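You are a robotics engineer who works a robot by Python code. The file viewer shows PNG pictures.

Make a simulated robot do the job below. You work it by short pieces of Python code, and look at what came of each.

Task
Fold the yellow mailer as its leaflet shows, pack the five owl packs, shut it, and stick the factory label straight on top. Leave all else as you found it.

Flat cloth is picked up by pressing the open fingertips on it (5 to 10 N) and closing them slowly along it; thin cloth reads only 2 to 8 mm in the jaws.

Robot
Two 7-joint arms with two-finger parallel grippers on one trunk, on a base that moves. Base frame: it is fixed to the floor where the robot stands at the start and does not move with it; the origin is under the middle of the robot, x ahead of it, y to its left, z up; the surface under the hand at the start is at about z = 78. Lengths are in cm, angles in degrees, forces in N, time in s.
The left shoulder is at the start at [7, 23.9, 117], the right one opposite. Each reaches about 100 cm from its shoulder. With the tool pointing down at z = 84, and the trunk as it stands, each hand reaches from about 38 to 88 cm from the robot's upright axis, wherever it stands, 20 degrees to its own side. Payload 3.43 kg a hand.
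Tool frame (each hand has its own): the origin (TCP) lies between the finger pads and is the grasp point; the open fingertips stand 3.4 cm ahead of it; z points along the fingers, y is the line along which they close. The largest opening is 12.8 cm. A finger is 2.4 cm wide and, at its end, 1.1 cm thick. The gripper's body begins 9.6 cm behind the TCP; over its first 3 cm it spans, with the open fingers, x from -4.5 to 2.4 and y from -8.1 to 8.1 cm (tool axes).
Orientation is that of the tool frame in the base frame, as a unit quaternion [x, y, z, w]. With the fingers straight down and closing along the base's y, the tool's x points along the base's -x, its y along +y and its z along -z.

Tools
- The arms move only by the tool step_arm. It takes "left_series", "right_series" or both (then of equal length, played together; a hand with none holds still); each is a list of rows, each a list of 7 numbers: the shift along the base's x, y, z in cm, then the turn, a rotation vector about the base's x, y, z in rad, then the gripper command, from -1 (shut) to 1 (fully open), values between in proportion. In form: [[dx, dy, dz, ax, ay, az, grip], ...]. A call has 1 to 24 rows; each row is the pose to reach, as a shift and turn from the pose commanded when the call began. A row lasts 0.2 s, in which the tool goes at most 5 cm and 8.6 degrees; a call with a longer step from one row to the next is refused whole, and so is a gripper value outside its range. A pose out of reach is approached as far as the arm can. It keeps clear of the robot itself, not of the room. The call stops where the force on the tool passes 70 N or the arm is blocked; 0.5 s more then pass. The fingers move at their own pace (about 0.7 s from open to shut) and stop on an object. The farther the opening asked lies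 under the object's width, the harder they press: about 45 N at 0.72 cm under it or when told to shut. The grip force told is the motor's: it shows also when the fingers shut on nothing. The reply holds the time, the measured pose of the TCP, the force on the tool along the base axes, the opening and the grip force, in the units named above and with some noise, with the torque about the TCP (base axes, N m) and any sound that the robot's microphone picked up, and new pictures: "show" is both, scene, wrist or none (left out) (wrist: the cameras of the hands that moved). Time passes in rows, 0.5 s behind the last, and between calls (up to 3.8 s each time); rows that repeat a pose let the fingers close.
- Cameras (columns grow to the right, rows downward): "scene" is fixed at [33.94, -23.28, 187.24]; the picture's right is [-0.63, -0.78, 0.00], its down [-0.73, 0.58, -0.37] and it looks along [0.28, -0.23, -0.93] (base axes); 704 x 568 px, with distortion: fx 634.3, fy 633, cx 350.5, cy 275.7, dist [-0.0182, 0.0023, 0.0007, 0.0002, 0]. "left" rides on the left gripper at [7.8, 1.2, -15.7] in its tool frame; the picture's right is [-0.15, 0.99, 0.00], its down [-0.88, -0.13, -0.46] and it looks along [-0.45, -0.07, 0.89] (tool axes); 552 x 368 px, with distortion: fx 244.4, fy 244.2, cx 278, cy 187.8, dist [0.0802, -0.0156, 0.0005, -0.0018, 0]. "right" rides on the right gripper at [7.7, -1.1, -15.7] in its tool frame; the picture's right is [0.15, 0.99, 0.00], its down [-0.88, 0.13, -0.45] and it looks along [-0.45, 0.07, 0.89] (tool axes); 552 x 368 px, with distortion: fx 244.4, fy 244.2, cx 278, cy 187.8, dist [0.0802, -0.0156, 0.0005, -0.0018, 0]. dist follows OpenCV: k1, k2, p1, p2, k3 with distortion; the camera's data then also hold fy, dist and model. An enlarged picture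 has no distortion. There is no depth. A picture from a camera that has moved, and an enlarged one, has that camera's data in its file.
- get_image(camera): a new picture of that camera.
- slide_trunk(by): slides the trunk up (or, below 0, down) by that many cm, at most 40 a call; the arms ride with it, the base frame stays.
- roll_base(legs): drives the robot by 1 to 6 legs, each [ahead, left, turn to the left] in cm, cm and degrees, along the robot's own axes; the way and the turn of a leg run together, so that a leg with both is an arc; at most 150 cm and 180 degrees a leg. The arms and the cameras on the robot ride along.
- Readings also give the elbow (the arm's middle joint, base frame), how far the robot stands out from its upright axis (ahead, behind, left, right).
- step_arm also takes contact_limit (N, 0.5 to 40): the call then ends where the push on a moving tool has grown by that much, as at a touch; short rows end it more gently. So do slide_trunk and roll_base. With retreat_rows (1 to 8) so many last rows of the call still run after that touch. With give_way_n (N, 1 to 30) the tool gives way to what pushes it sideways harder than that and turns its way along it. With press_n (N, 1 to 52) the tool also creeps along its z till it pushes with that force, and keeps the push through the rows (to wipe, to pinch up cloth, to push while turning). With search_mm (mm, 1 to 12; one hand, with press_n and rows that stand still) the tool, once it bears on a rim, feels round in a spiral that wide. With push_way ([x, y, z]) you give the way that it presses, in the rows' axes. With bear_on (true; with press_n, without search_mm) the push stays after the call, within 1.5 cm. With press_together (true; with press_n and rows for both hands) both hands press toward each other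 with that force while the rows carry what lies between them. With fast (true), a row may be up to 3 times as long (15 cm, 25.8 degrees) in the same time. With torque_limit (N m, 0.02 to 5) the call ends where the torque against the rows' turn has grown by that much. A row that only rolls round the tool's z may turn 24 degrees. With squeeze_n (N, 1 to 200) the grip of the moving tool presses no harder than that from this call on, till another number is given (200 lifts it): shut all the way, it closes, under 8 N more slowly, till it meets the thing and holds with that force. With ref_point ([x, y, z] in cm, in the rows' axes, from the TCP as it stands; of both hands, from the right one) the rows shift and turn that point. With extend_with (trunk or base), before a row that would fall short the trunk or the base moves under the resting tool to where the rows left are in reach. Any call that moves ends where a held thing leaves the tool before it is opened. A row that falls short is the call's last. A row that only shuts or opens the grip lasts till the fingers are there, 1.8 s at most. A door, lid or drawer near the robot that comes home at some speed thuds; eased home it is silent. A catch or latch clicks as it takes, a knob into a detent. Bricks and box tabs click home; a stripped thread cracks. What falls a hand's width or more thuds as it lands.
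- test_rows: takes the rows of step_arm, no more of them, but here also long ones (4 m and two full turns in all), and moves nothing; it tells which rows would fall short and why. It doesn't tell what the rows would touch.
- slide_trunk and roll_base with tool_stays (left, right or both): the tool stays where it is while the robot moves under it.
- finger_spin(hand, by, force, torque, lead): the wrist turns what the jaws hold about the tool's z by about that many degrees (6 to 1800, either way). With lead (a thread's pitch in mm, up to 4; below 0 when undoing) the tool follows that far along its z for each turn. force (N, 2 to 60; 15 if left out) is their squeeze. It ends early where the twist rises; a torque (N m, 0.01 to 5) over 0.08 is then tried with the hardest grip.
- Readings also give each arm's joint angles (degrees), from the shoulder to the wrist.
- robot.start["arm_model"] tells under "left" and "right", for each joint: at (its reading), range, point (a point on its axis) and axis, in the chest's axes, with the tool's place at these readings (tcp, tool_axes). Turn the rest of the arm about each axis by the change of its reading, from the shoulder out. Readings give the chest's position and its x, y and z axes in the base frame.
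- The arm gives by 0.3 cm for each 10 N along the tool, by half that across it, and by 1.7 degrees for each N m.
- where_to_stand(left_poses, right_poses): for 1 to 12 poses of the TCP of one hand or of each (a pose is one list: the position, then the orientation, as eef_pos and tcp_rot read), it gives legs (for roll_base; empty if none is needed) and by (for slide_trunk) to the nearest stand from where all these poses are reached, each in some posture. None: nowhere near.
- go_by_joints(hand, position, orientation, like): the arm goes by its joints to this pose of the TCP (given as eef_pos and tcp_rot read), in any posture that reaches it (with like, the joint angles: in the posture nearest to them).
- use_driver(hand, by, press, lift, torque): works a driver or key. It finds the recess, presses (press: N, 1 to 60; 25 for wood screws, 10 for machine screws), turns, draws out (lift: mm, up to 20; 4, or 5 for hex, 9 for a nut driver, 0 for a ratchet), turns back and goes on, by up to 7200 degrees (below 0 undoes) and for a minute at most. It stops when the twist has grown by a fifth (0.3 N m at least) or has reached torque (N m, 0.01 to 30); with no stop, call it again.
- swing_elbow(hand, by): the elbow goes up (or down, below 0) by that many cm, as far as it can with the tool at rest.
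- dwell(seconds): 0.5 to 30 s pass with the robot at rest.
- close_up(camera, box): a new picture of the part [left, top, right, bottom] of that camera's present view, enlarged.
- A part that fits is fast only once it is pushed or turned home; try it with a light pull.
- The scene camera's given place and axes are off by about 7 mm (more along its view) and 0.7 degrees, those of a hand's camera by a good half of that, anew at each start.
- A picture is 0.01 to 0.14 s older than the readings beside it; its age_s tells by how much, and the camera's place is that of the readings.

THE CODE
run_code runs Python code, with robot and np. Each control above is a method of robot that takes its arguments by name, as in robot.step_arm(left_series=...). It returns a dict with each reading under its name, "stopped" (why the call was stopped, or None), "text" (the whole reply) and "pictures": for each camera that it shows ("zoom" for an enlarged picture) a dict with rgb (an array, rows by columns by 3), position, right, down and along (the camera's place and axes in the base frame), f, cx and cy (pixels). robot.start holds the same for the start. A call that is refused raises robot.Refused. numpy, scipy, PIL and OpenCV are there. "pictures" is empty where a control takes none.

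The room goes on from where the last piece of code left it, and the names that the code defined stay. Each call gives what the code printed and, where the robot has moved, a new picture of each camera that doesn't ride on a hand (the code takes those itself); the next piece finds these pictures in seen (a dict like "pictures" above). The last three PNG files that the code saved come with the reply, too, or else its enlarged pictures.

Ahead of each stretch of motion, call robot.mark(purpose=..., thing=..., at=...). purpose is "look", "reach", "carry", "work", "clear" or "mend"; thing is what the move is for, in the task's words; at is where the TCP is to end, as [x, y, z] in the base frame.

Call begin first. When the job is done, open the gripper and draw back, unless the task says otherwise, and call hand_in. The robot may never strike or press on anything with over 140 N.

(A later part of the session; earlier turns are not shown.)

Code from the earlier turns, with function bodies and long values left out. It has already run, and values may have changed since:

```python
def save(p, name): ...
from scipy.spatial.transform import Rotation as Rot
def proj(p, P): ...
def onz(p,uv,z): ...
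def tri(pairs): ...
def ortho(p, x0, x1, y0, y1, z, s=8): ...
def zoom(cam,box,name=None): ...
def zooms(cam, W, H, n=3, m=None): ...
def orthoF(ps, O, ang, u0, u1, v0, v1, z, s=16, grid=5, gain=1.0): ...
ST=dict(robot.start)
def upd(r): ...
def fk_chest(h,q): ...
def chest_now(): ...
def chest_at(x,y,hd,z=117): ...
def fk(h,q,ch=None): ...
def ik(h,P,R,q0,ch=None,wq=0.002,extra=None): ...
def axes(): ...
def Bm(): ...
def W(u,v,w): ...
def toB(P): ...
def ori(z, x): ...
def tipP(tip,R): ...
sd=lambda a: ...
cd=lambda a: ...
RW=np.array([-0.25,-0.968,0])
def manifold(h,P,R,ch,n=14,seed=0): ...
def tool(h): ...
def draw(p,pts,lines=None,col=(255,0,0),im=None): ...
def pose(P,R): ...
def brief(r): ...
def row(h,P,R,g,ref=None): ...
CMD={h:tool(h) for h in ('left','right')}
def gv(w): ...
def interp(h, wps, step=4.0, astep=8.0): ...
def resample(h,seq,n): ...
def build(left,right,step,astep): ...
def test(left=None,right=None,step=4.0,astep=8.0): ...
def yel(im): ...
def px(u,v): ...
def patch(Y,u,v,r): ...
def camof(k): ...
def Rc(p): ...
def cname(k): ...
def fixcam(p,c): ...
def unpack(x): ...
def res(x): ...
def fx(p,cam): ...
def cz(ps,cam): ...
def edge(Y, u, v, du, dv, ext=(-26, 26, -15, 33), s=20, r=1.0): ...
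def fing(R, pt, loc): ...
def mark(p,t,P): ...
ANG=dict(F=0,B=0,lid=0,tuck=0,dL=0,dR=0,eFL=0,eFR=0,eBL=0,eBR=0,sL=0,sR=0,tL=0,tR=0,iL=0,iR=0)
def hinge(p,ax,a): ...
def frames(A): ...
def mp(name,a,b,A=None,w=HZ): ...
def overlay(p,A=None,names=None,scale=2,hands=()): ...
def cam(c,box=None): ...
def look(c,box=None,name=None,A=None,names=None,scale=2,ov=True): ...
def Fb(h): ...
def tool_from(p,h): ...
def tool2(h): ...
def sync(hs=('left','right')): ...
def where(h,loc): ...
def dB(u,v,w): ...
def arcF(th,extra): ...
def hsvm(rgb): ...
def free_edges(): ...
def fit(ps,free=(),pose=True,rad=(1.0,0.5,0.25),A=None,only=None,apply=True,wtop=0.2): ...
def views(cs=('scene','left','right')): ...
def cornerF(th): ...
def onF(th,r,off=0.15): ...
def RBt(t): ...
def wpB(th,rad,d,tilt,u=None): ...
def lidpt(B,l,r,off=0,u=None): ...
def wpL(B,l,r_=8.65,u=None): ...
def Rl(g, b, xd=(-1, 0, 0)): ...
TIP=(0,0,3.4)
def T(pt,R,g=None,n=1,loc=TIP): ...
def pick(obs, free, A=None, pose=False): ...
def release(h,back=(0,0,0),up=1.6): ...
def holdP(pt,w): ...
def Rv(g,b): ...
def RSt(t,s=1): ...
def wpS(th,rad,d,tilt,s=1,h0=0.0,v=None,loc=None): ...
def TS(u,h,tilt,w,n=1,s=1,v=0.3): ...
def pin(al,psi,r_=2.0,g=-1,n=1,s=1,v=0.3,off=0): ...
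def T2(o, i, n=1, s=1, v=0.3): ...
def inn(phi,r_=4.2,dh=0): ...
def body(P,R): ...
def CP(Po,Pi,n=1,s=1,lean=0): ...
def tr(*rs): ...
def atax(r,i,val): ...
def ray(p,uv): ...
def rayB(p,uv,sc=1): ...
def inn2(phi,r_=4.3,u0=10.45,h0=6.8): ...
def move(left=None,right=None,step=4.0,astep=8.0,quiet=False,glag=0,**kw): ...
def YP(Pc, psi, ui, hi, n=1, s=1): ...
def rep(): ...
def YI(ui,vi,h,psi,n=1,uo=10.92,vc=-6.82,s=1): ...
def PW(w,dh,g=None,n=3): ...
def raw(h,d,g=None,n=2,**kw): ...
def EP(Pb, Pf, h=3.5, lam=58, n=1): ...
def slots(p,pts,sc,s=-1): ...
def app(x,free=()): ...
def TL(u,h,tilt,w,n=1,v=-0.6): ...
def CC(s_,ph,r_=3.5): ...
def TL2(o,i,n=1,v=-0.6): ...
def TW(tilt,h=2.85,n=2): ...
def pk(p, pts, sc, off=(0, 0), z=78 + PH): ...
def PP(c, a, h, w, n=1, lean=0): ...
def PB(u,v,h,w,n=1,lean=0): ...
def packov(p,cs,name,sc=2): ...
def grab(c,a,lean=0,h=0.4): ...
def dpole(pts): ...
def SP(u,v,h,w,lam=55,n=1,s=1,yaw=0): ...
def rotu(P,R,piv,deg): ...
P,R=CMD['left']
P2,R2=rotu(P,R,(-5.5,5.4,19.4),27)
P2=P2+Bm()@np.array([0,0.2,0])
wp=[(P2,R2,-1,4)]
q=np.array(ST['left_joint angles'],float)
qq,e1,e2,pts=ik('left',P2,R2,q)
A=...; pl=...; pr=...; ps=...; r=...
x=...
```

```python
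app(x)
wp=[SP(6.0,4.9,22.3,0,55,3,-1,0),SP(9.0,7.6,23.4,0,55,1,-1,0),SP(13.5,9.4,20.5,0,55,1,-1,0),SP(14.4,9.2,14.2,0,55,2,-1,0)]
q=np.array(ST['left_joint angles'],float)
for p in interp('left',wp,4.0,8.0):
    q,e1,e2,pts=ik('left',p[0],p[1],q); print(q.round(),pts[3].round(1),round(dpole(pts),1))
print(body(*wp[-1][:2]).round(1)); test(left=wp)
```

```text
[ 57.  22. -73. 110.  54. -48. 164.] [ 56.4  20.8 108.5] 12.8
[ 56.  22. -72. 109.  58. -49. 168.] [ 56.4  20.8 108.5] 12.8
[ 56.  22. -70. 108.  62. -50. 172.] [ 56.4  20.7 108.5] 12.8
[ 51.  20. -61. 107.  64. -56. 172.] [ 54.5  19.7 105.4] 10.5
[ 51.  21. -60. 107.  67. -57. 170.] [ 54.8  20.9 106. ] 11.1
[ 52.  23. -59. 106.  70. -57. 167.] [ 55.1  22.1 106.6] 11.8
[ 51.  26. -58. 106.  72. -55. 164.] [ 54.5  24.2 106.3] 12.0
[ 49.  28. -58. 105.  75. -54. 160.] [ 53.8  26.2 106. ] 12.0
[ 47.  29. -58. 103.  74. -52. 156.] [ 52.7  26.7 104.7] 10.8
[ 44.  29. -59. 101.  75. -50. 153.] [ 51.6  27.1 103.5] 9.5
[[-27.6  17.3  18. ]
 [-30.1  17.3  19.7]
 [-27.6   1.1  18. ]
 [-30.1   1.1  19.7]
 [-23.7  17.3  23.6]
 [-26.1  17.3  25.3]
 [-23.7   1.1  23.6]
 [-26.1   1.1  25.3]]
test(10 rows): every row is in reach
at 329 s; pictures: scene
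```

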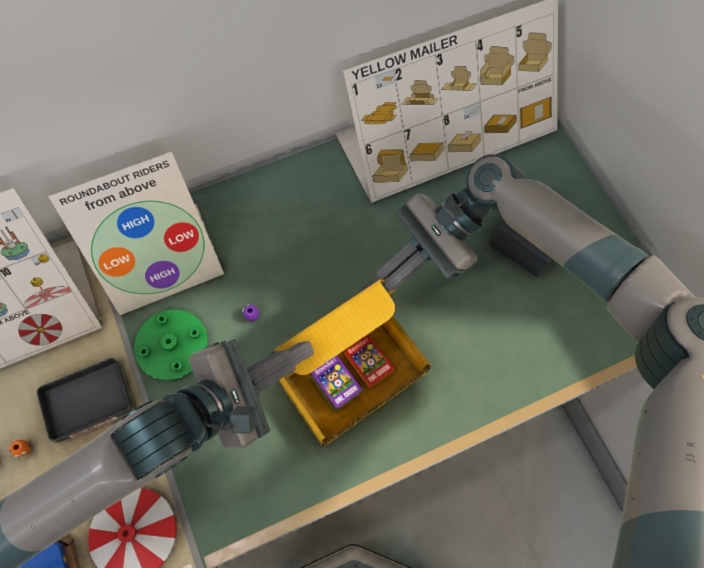

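```python
R0=CMD['left'][1]; R1=SP(14.4,9.2,14.2,0,55,2,-1,0)[1]
def slerpR(Ra,Rb,t): return Rot.from_rotvec(t*Rot.from_matrix(Rb@Ra.T).as_rotvec()).as_matrix()@Ra
def tipw(R,p,g=-1,n=1): return (fing(R,p,TIP),R,g,n)
def sim(h,wp,q=None,pr=True):
    q=np.array(ST[h+'_joint angles'],float) if q is None else q; out=[]
    for p in interp(h,wp,4.0,8.0):
        q,e1,e2,pts=ik(h,p[0],p[1],q)
        if pr: print(q.round(),pts[3].round(1),round(dpole(pts),1) if h=='left' else round(pts[3]@RW,1),'' if e1<0.1 else 'MISS %.1f'%e1)
    return q
for ez in (None,114):
    q=np.array(ST['left_joint angles'],float)
    if ez: q=ik('left',*CMD['left'],q,extra=lambda q_,pts:[(pts[3][2]-ez)])[0]; print('swing',q.round())
    wp=[tipw(R0,(-6.3,5.0,22.3),n=2),tipw(slerpR(R0,R1,0.2),(-10.5,8.0,23.0)),tipw(slerpR(R0,R1,0.7),(-14.2,9.6,20.3)),SP(14.4,9.2,14.2,0,55,2,-1,0)]
    sim('left',wp,q); print()
```

```text
[ 58.  23. -75. 111.  52. -47. 160.] [ 56.9  21.1 109.4] 13.6 
[ 59.  24. -74. 111.  54. -48. 160.] [ 57.4  21.4 110.3] 14.5 
[ 60.  26. -73. 111.  59. -47. 158.] [ 57.5  23.5 111.1] 15.5 
[ 60.  29. -72. 110.  64. -46. 156.] [ 57.5  25.4 111.8] 16.5 
[ 59.  31. -71. 109.  69. -45. 157.] [ 56.8  27.  111.3] 16.1 
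[ 57.  33. -70. 107.  75. -44. 157.] [ 56.1  28.5 110.8] 15.5 
[ 55.  33. -71. 104.  76. -42. 156.] [ 55.3  28.5 109.2] 13.6 
[ 52.  32. -71. 101.  78. -41. 156.] [ 54.3  28.3 107.7] 11.7 

swing [ 66.  24. -88. 110.  48. -38. 171.]
[ 68.  24. -87. 111.  50. -39. 171.] [ 59.5  21.3 115.1] 18.9 
[ 69.  25. -87. 111.  52. -39. 170.] [ 59.9  21.7 116.2] 20.0 
[ 71.  28. -87. 111.  57. -37. 168.] [ 59.9  23.8 117.3] 20.9 
[ 72.  31. -88. 110.  64. -35. 165.] [ 59.9  25.8 118.3] 21.7 
[ 71.  33. -88. 109.  71. -33. 164.] [ 59.4  27.4 117.9] 21.0 
[ 69.  35. -87. 107.  78. -32. 161.] [ 58.7  28.9 117.3] 20.0 
[ 67.  34. -88. 104.  80. -30. 161.] [ 58.2  28.8 115.5] 17.7 
[ 64.  34. -88. 101.  83. -28. 159.] [ 57.5  28.6 113.7] 15.4
at 329 s; pictures: none, as the robot has not moved
```

```python
mark('reach','yellow mailer: left dust flap',wp[-1][0])
r=move(left=wp)
q=np.array(ST['left_joint angles'],float); print(ST['left_elbow'],dpole(fk('left',q)[2]))
ANG['tuck']=55
ps=look('scene',[235,250,445,450],'b.png',scale=2)
pr=look('right',None,'a.png'); pl=look('left',None,'c.png')
```

```text
t=331.8 stop=None
 l tipB [-14.72   8.97  14.2 ] zB [ 0.82 -0.   -0.58] xB [ 0.58 -0.    0.82] F [-0.4  1.  -0.8] w 0.00 g 34 q [ 49  32 -66 103  76 -45 156] elb r-41 z106
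 r tipB [ 7.04  6.91 14.72] zB [-0.82  0.03 -0.57] xB [-0.57  0.02  0.82] F [-0.7 -0.3  0.2] w 0.28 g 17 q [ 59  52 -72  70 131 -77  84] elb r59 z116
 extra {"left joints allow a turn about the tool's z of": [330.0, -20.0], 'stops so far': '1, the hardest at 115 N'}
[53.17, 28.52, 106.13] 11.04444793869625
at 332 s; pictures: scene, b.png, a.png, c.png
```

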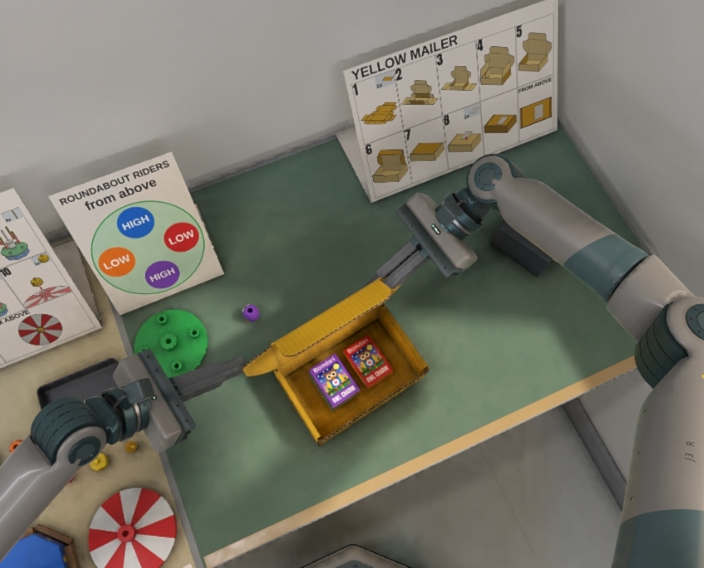

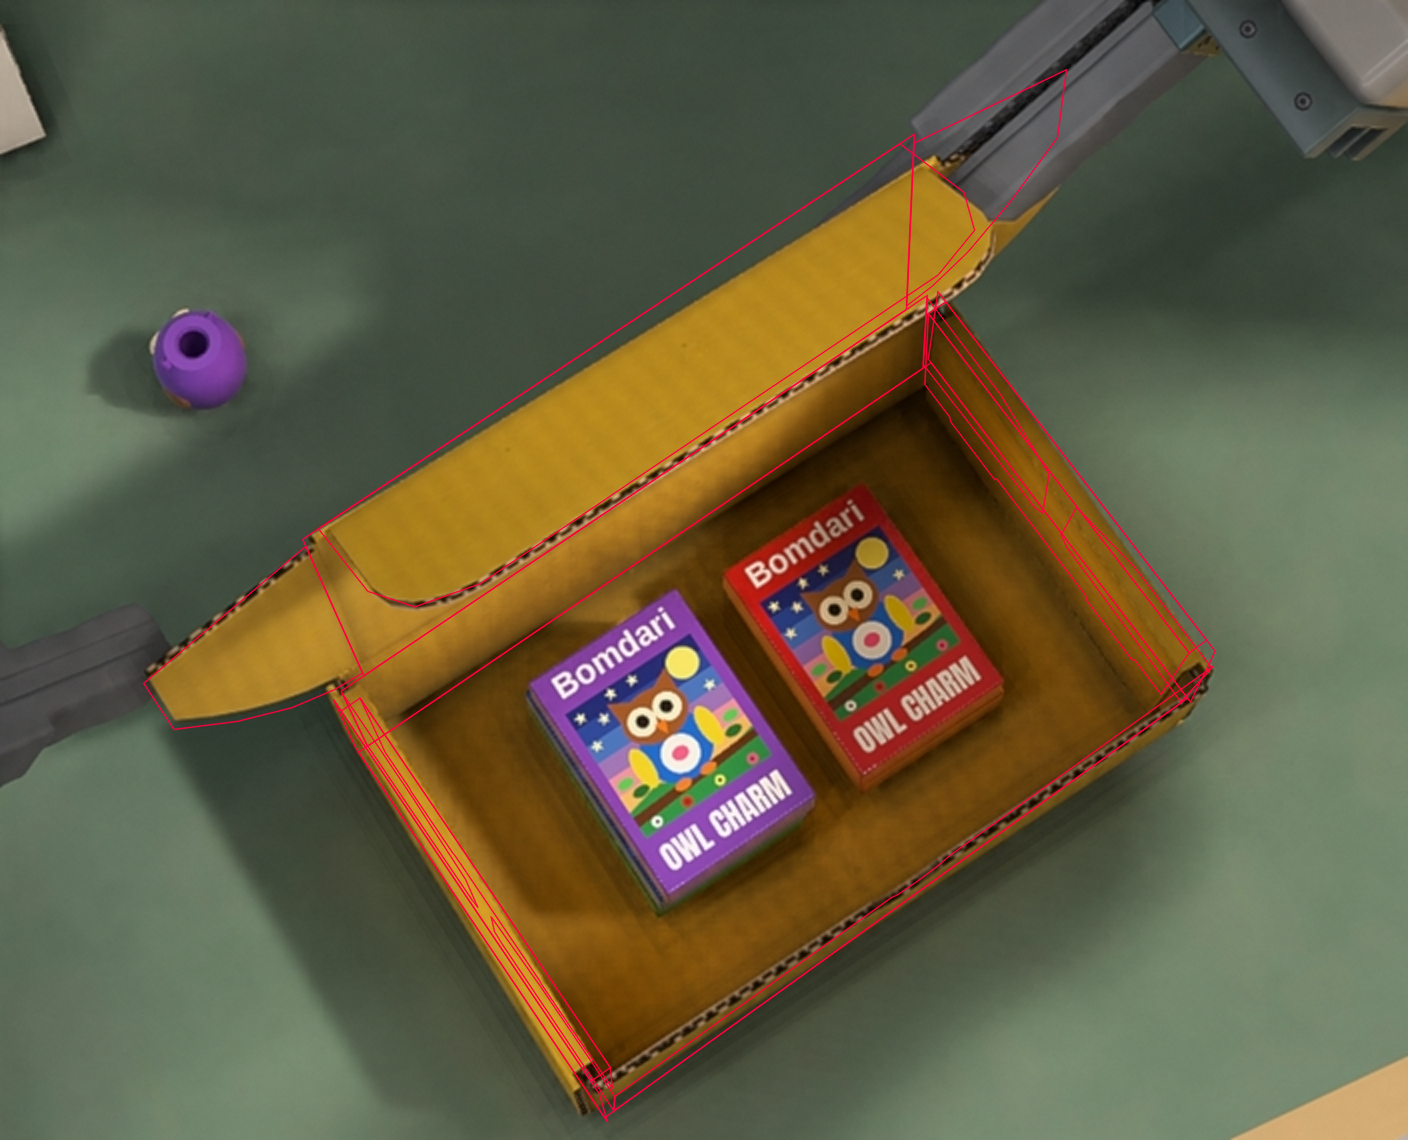

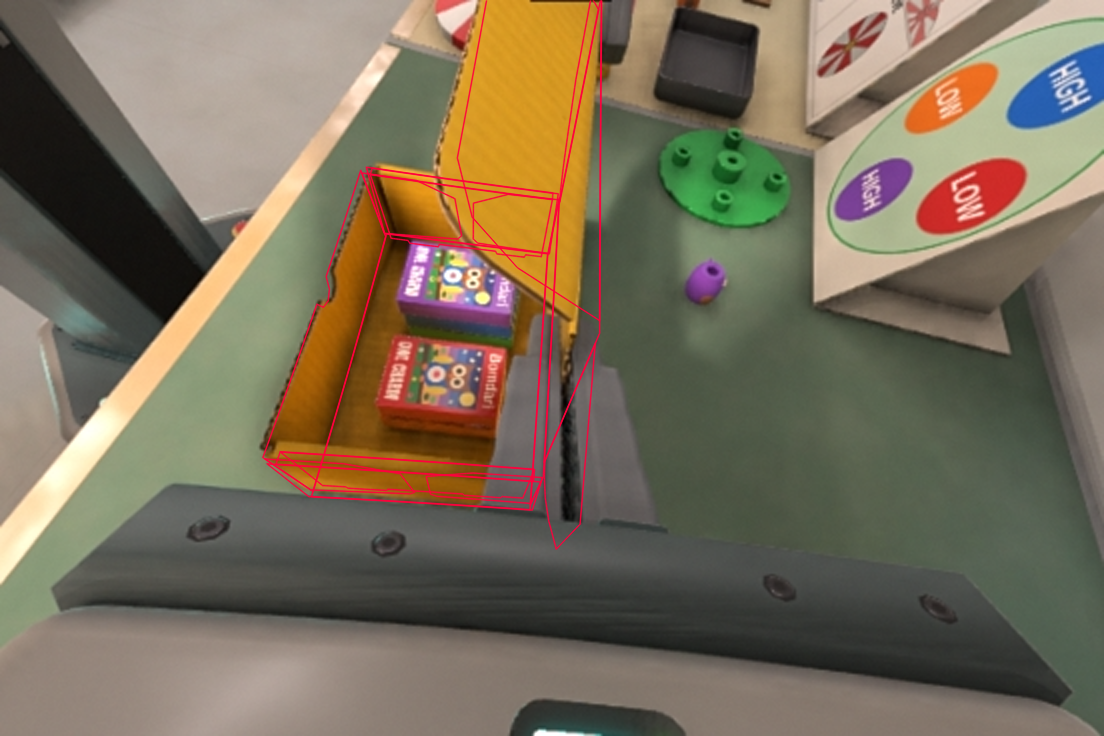

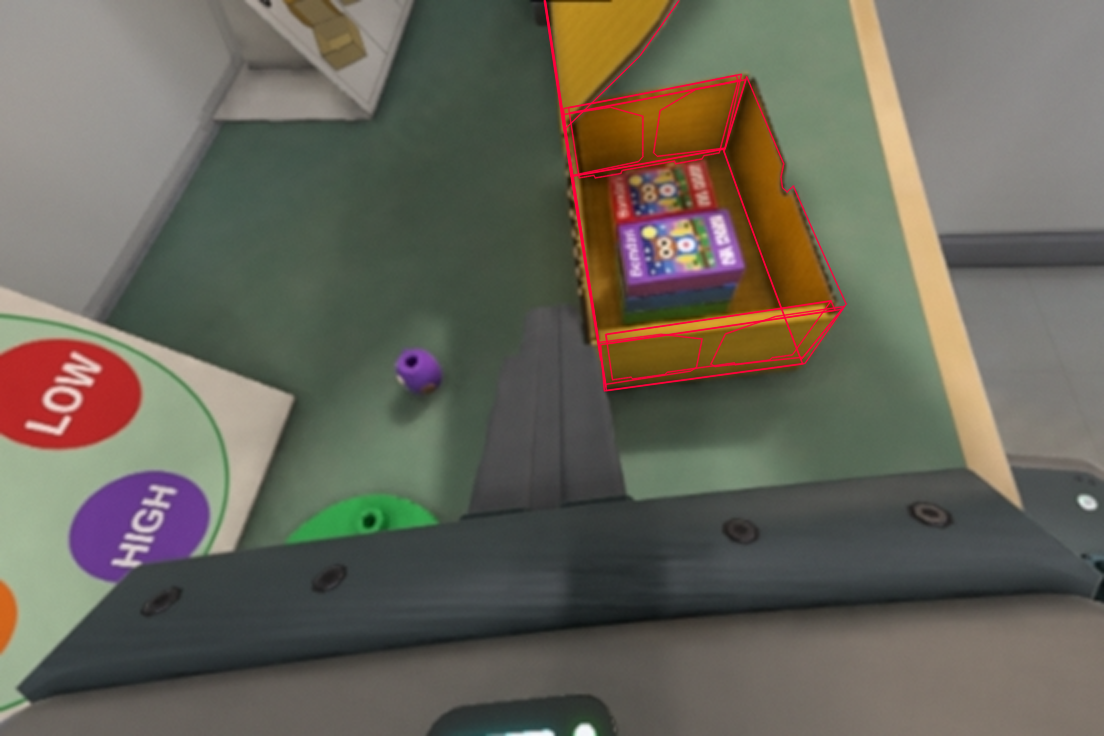

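```python
app([ -0.14*cd(2.29)-0.11*sd(2.29), 0.14*sd(2.29)-0.11*cd(2.29), -2.29])
x=pick([(ps,'F',-10.53,-12.97,(586,1092)),(ps,'F',10.53,-12.97,(1206,683)),(pr,'F',10.53,-12.97,(262,446)),(pr,'F',-10.53,-12.97,(370,168)),(pl,'F',10.53,-12.97,(752,78)),(pl,'F',-10.53,-12.97,(838,306))],[],pose=True)
app(x)
print('flap tip top',tr(rayB(ps,(147,672),2),rayB(pl,(588,340),2)),'lid TL',atax(rayB(ps,(310,537),2),2,19.35))
vb=7.85
def DS(u,vp,s,n=2,vb=vb): return SP(u+0.69,(vb+vp)/2,14.2,vb-vp,55,n,s)
wp=[SP(14.6,8.3,14.2,0,55,1,-1)]+[DS(u,vp,-1) for u,vp in [(13.7,6.7),(12.7,5.3),(11.2,4.3),(9.8,3.6),(8.1,3.75),(6.75,4.65),(6.1,5.75)]]
q=sim('left',wp); print(q)
test(left=wp)
```

```text
pick [-0.03  0.24  0.11] {} res 0.3
flap tip top (array([-15.13,   7.2 ,  14.27]), [0.39, 0.39]) lid TL [-9.67  6.85 19.35]
[ 49.  31. -66. 100.  80. -45. 151.] [ 53.5  27.8 106.1] 10.7 
[ 49.  31. -66. 101.  79. -45. 152.] [ 53.4  27.9 106. ] 10.7 
[ 49.  31. -66. 102.  78. -45. 153.] [ 53.3  28.  105.9] 10.7 
[ 49.  31. -67. 102.  77. -45. 154.] [ 53.3  27.6 105.7] 10.7 
[ 49.  30. -67. 103.  76. -45. 155.] [ 53.3  27.3 105.6] 10.6 
[ 49.  29. -67. 103.  75. -45. 156.] [ 53.4  26.7 105.4] 10.5 
[ 49.  28. -67. 102.  74. -45. 157.] [ 53.4  26.  105.3] 10.5 
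[ 49.  27. -67. 102.  73. -45. 158.] [ 53.5  25.4 105.1] 10.4 
[ 49.  27. -68. 102.  72. -45. 158.] [ 53.5  24.8 105. ] 10.3 
[ 49.  26. -68. 101.  72. -45. 159.] [ 53.6  24.  104.9] 10.2 
[ 49.  24. -68. 100.  71. -45. 159.] [ 53.7  23.2 104.8] 10.2 
[ 49.  24. -68.  99.  71. -45. 159.] [ 53.9  22.5 104.8] 10.1 
[ 50.  23. -68.  98.  71. -45. 159.] [ 54.   21.8 104.8] 10.1 
[ 50.  22. -68.  98.  71. -45. 159.] [ 54.1  21.4 104.9] 10.1 
[ 50.  22. -68.  97.  72. -45. 158.] [ 54.2  21.  104.9] 10.1 
[ 50.209  21.682 -68.104  96.792  71.791 -45.341 158.239]
test(15 rows): every row is in reach
at 332 s; pictures: scene
```

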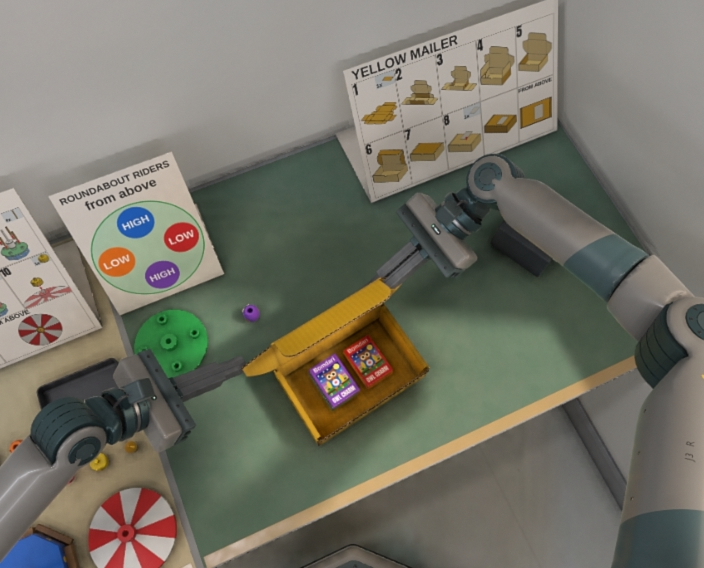

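```python
dv=-0.25
wp=[SP(14.6,8.3+dv,14.2,0,55,1,-1)]+[DS(u,vp+dv,-1,vb=7.85+dv) for u,vp in [(13.7,6.7),(12.7,5.3),(11.2,4.3),(9.8,3.6),(8.1,3.75),(6.75,4.65),(6.1,5.75)]]
mark('work','yellow mailer: fold the left dust flap',wp[-1][0])
r=upd(robot.swing_elbow(hand='left',by=5))
r=move(left=wp,contact_limit=14)
q=np.array(ST['left_joint angles'],float); print(ST['left_elbow'],dpole(fk('left',q)[2]))
A=dict(ANG); A['dL']=155
ps=look('scene',[235,250,445,450],'b.png',scale=2,ov=False)
pr=look('right',None,'a.png',ov=False); pl=look('left',None,'c.png',A=A)
```

```text
t=337.3 stop=None
 l tipB [-7.03  6.43 14.28] zB [ 0.81  0.   -0.58] xB [0.58 0.   0.81] F [-1.6  0.3  0.4] w 2.08 g 0 q [ 59  25 -81  99  73 -36 166] elb r-36 z110
 r tipB [ 7.    7.05 14.66] zB [-0.82  0.01 -0.57] xB [-0.57  0.01  0.82] F [ 3.1 -0.6  1.3] w 0.28 g 17 q [ 60  52 -72  70 131 -77  84] elb r59 z116
 extra {"left joints allow a turn about the tool's z of": [360.0, -10.0], 'stops so far': '1, the hardest at 115 N'}
[57.13, 22.41, 110.05] 13.649926385094002
at 337 s; pictures: scene, b.png, a.png, c.png
```

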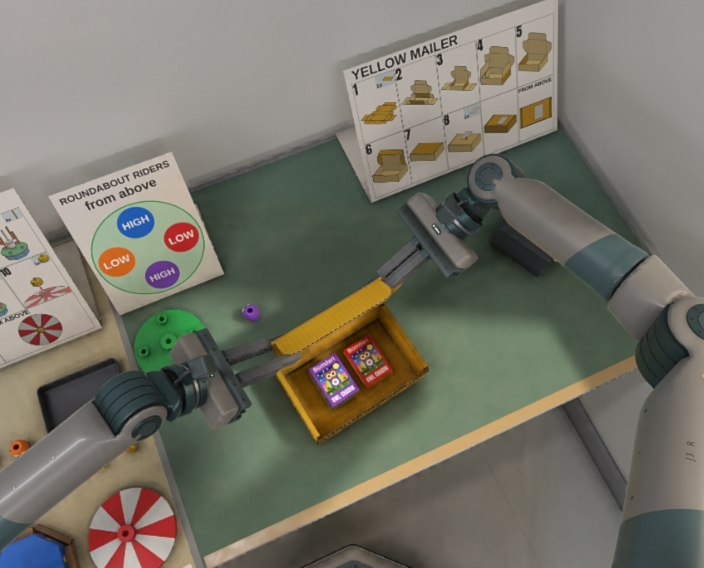

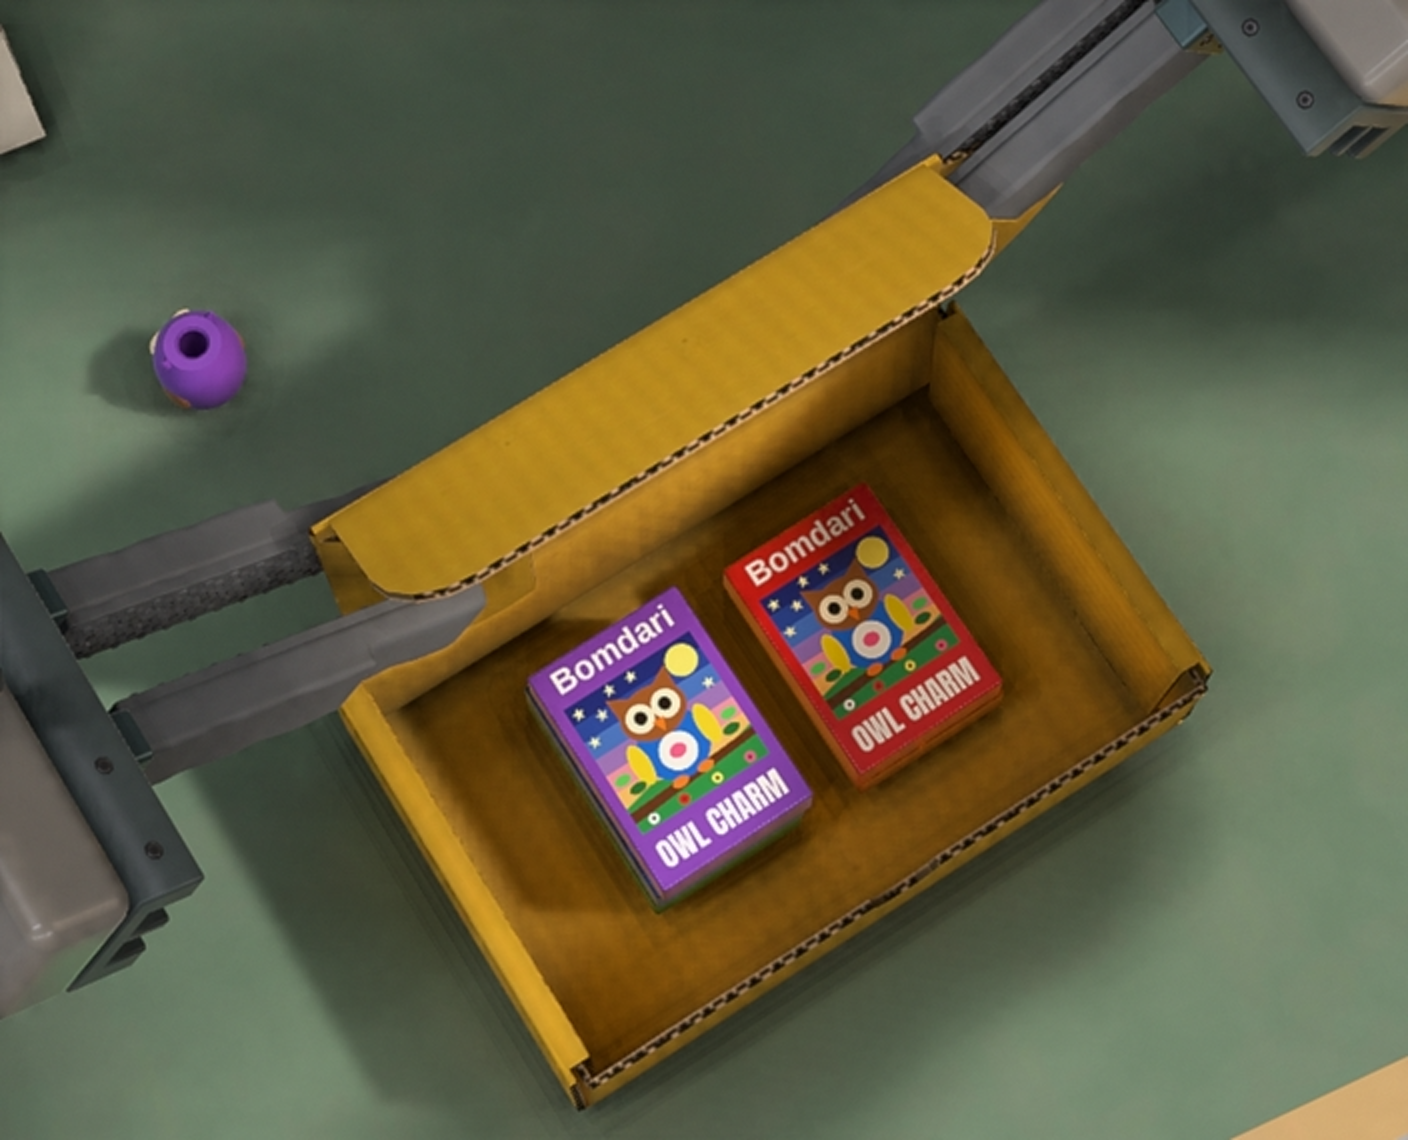

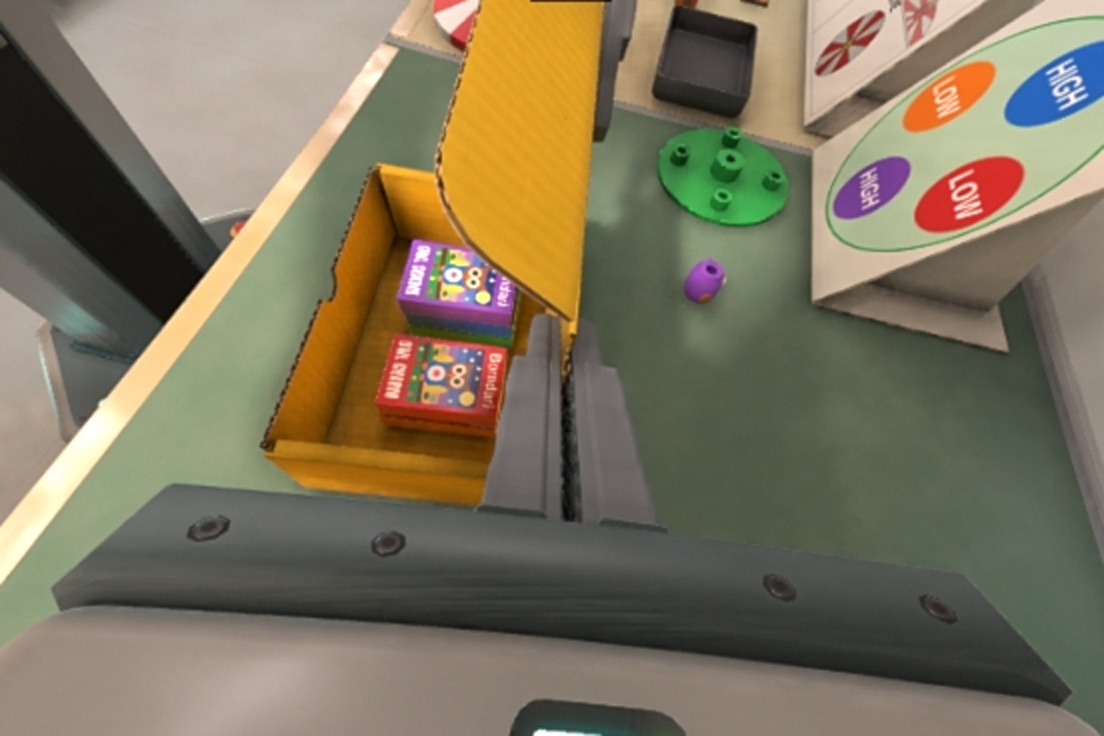

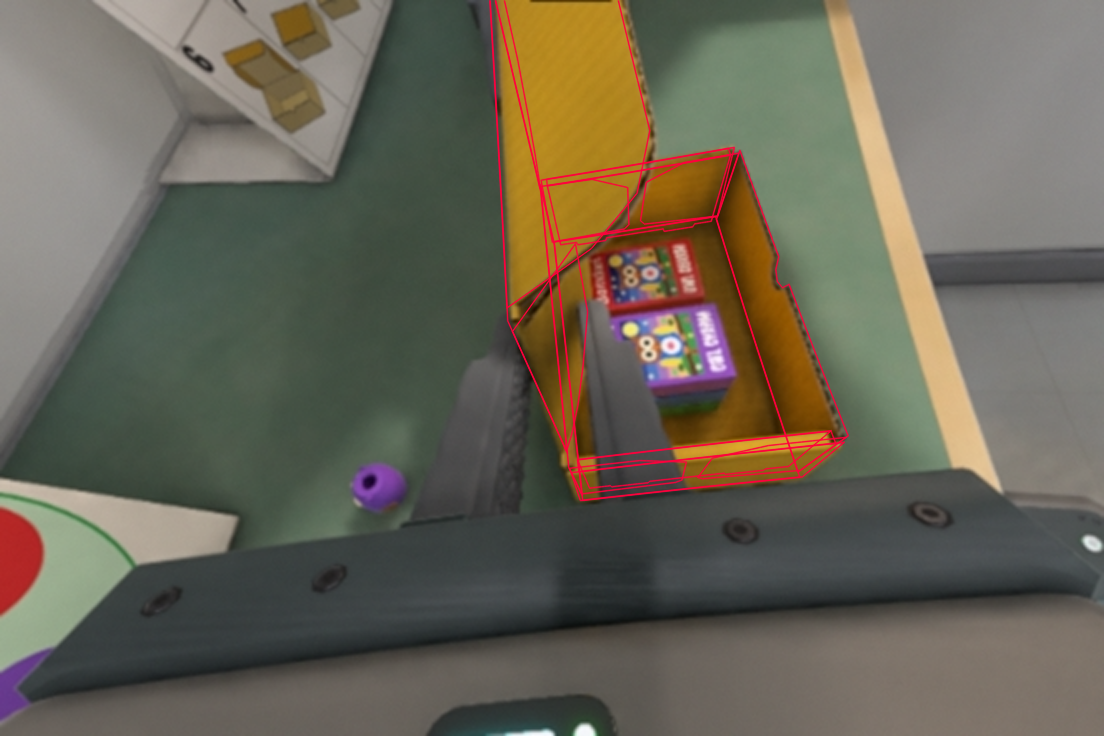

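```python
wp=[SP(6.6,7.0,14.2,0,55,2,-1)]
mark('work','yellow mailer: crease the left dust flap and hold the lid',wp[-1][0])
r=move(left=wp+[wp[-1][:3]+(2,)],squeeze_n=15)
pl=look('left',None,'c.png',ov=False)
wr=[SP(7.2,7.05,14.85,1.2,55,2,1),SP(16.2,7.05,21.0,1.2,55,3,1),SP(16.6,9.2,20.0,0,55,1,1),SP(14.6,9.0,14.2,0,55,2,1)]
sim('right',wr); test(right=wr)
```

```text
t=339.1 stop=None
 l tipB [-6.86  6.72 14.38] zB [ 0.82 -0.01 -0.58] xB [ 0.58 -0.01  0.82] F [-0.1 -0.7  0. ] w 0.66 g 21 q [ 60  24 -82  98  76 -35 163] elb r-36 z110
 r tipB [ 6.95  7.03 14.66] zB [-0.82  0.   -0.57] xB [-0.57  0.    0.82] F [1.5 1.5 2. ] w 0.25 g 17 q [ 60  52 -72  70 131 -77  84] elb r59 z116
 extra {'left_mean force': [-1.16, 1.48, -0.12], 'right_mean force': [1.17, -1.76, 0.72], "left joints allow a turn about the tool's z of": [360.0, -10.0], 'stops so far': '1, the hardest at 115 N'}
[ 60.  51. -71.  68. 131. -78.  83.] [ 23.8 -66.2 116.2] 58.2 
[ 60.  51. -71.  67. 131. -79.  83.] [ 23.8 -66.2 116.3] 58.2 
[ 62.  52. -71.  64. 132. -83.  82.] [ 23.6 -66.7 117.4] 58.7 
[ 64.  53. -71.  60. 132. -88.  80.] [ 23.7 -67.  118.6] 59.0 
[ 66.  53. -70.  55. 132. -92.  79.] [ 24.2 -67.2 119.7] 59.0 
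[ 68.  48. -71.  46. 131. -95.  75.] [ 27.3 -65.5 119.3] 56.6 
[ 65.  47. -71.  46. 131. -93.  74.] [ 27.4 -65.  117.9] 56.1 
[ 63.  46. -71.  45. 131. -91.  72.] [ 27.7 -64.3 116.5] 55.3 
test(8 rows): every row is in reach
at 339 s; pictures: scene, c.png
```

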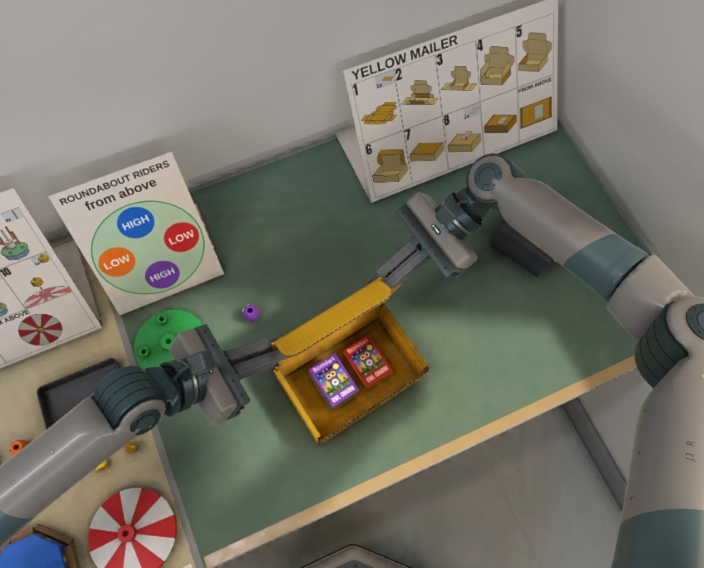

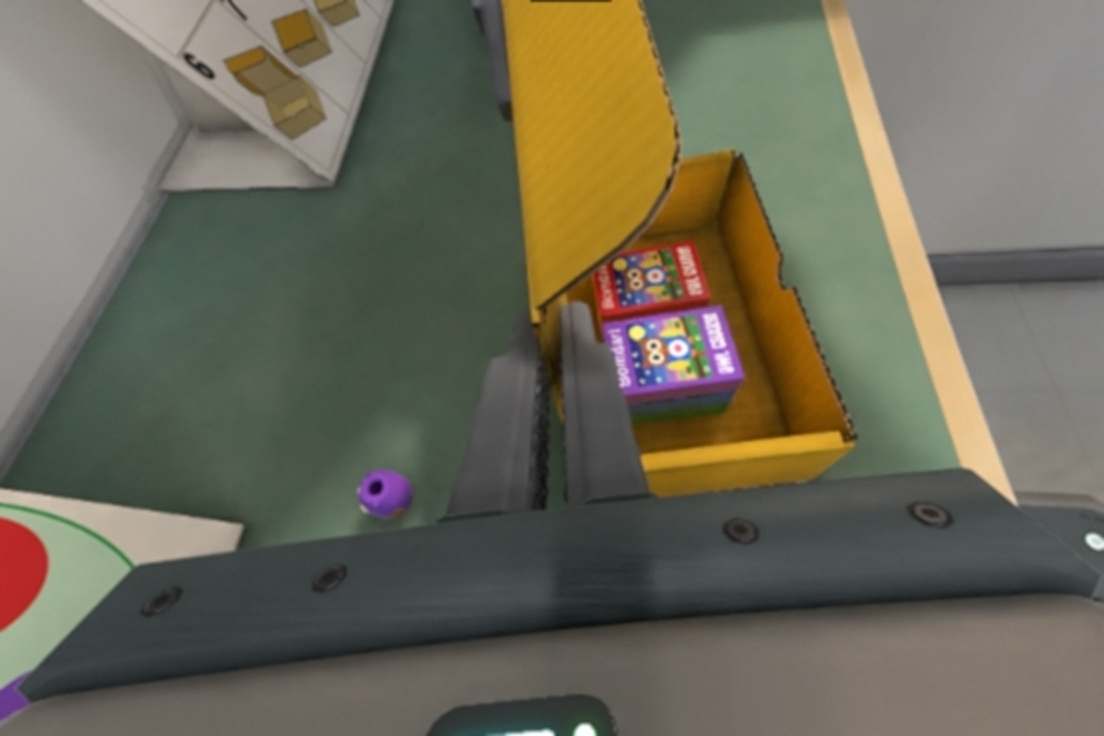

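```python
P,R=CMD['right']
wr=[(P,R,gv(1.3),2),SP(13.8,7.05,19.6,1.3,55,3,1),SP(15.0,9.0,19.0,0,55,1,1),SP(14.6,8.9,14.2,0,55,2,1)]
mark('reach','yellow mailer: right dust flap',wr[-1][0])
r=move(right=wr)
A=dict(ANG); A['dL']=178
ps=look('scene',[235,250,445,450],'b.png',scale=2,A=A)
pr=look('right',None,'a.png',A=A)
```

```text
t=341.3 stop=None
 l tipB [-6.84  6.79 14.36] zB [ 0.82 -0.   -0.58] xB [ 0.58 -0.    0.82] F [ 0.  -1.2 -0.2] w 0.65 g 20 q [ 60  24 -82  98  75 -35 164] elb r-36 z111
 r tipB [14.61  8.93 14.24] zB [-0.82  0.   -0.57] xB [-0.57  0.    0.82] F [ 0.2 -0.4  0.3] w 0.01 g 35 q [ 62  47 -71  49 131 -90  73] elb r56 z117
 extra {"right joints allow a turn about the tool's z of": [100.0, -250.0], 'stops so far': '1, the hardest at 115 N'}
at 341 s; pictures: scene, b.png, a.png
```

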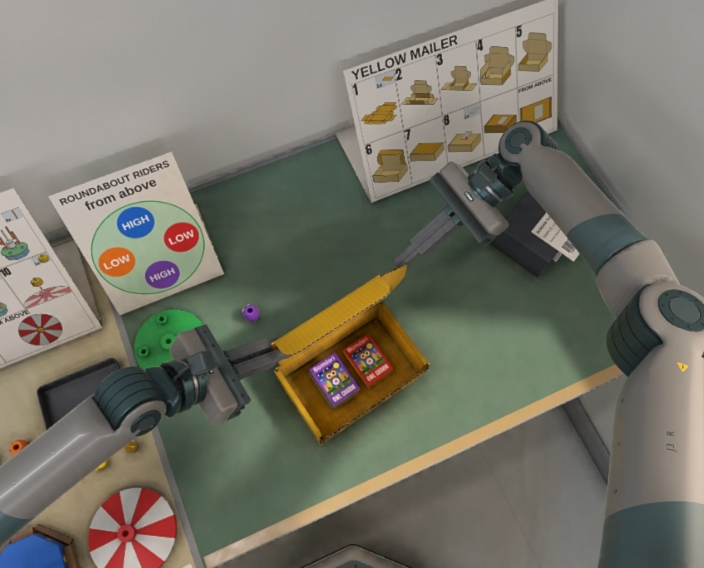

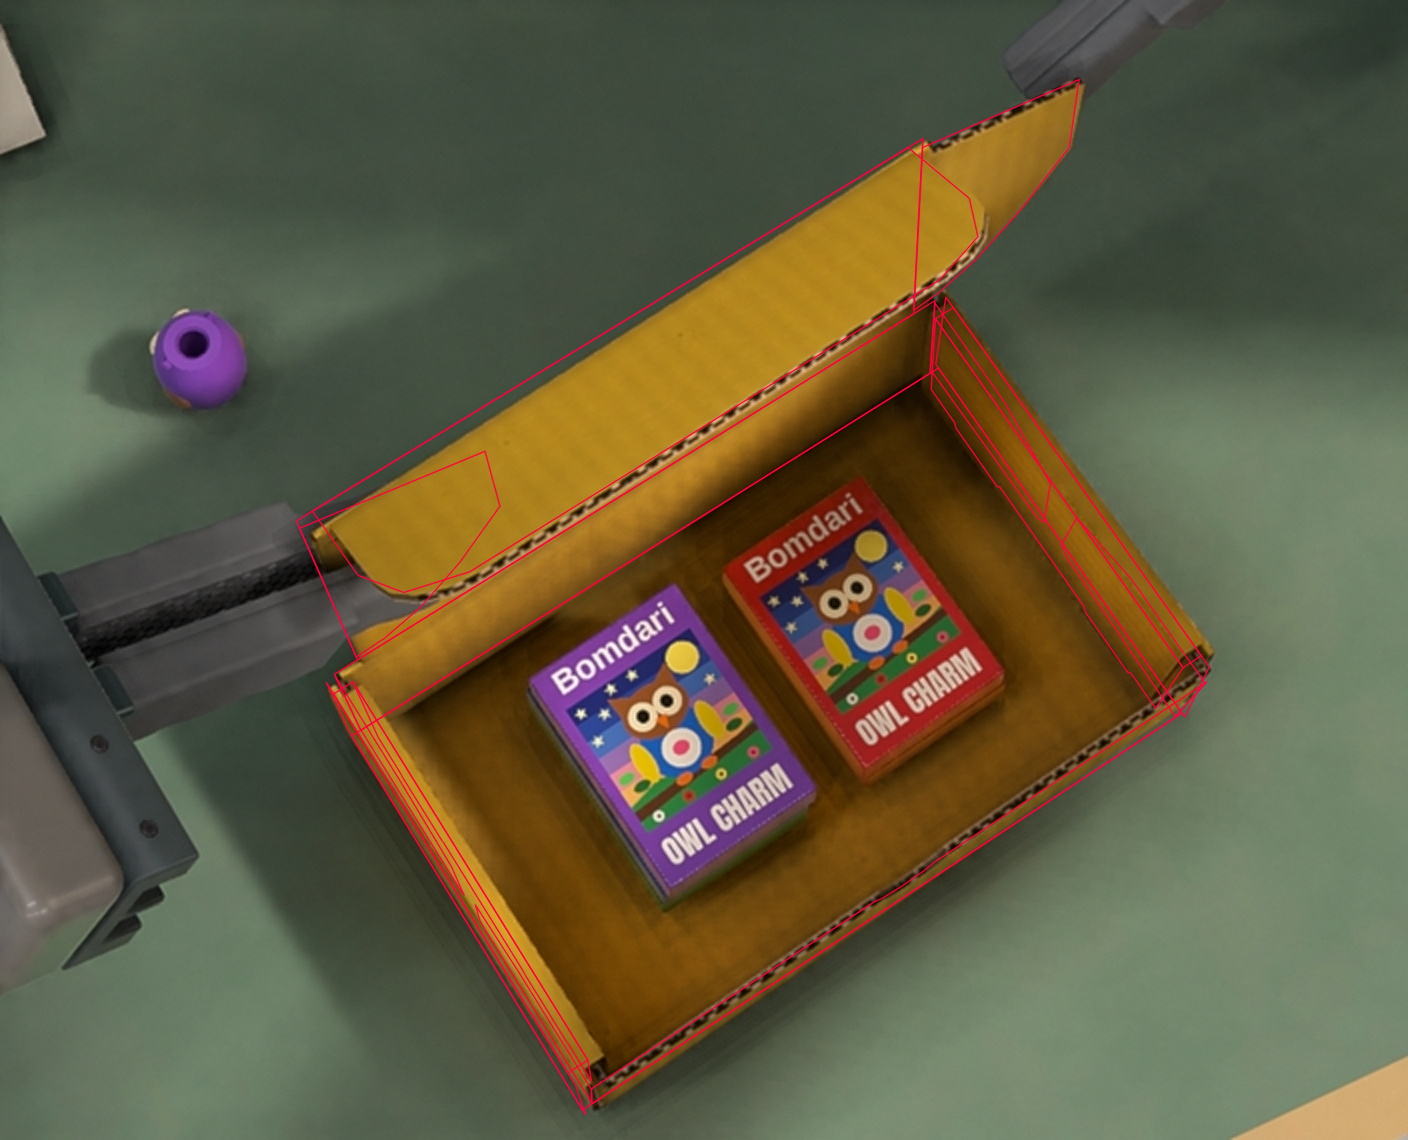

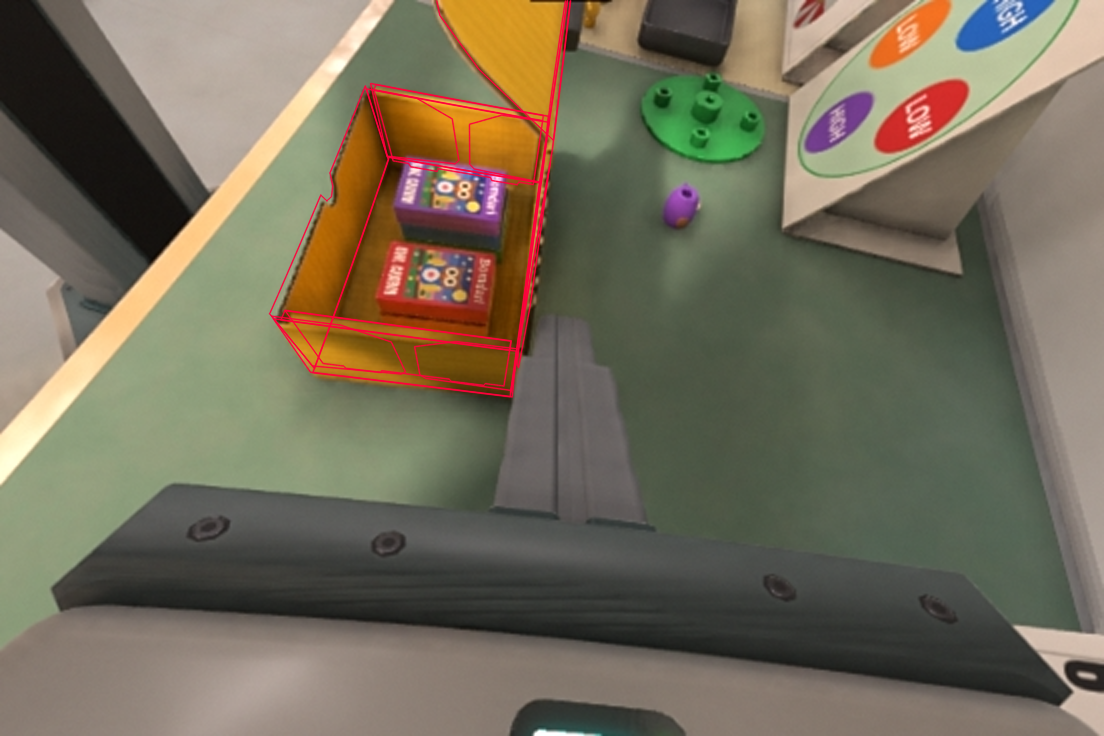

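```python
dv=-0.1
wr=[SP(14.6,8.3+dv,14.2,0,55,1,1)]+[DS(u,vp+dv,1,vb=7.85+dv) for u,vp in [(13.7,6.7),(12.7,5.3),(11.2,4.3),(9.8,3.6),(8.1,3.75),(6.75,4.65),(6.1,5.75)]]
mark('work','yellow mailer: fold the right dust flap',wr[-1][0])
r=move(right=wr,contact_limit=14)
A=dict(ANG); A['dL']=178; A['dR']=155
ps=look('scene',[235,250,445,450],'b.png',scale=2,ov=False)
pr=look('right',None,'a.png',A=A)
```

```text
t=345.9 stop=None
 l tipB [-6.85  6.85 14.3 ] zB [ 0.82 -0.   -0.58] xB [ 0.58 -0.    0.82] F [-2.4  0.5 -0.3] w 0.65 g 20 q [ 60  25 -82  98  75 -35 164] elb r-36 z111
 r tipB [ 6.79  6.48 14.23] zB [-0.82 -0.   -0.58] xB [-0.58 -0.    0.82] F [ 2.1 -0.5  0.2] w 2.14 g 0 q [ 59  52 -72  70 131 -77  84] elb r59 z116
 extra {"right joints allow a turn about the tool's z of": [100.0, -260.0], 'stops so far': '1, the hardest at 115 N'}
at 346 s; pictures: scene, b.png, a.png
```

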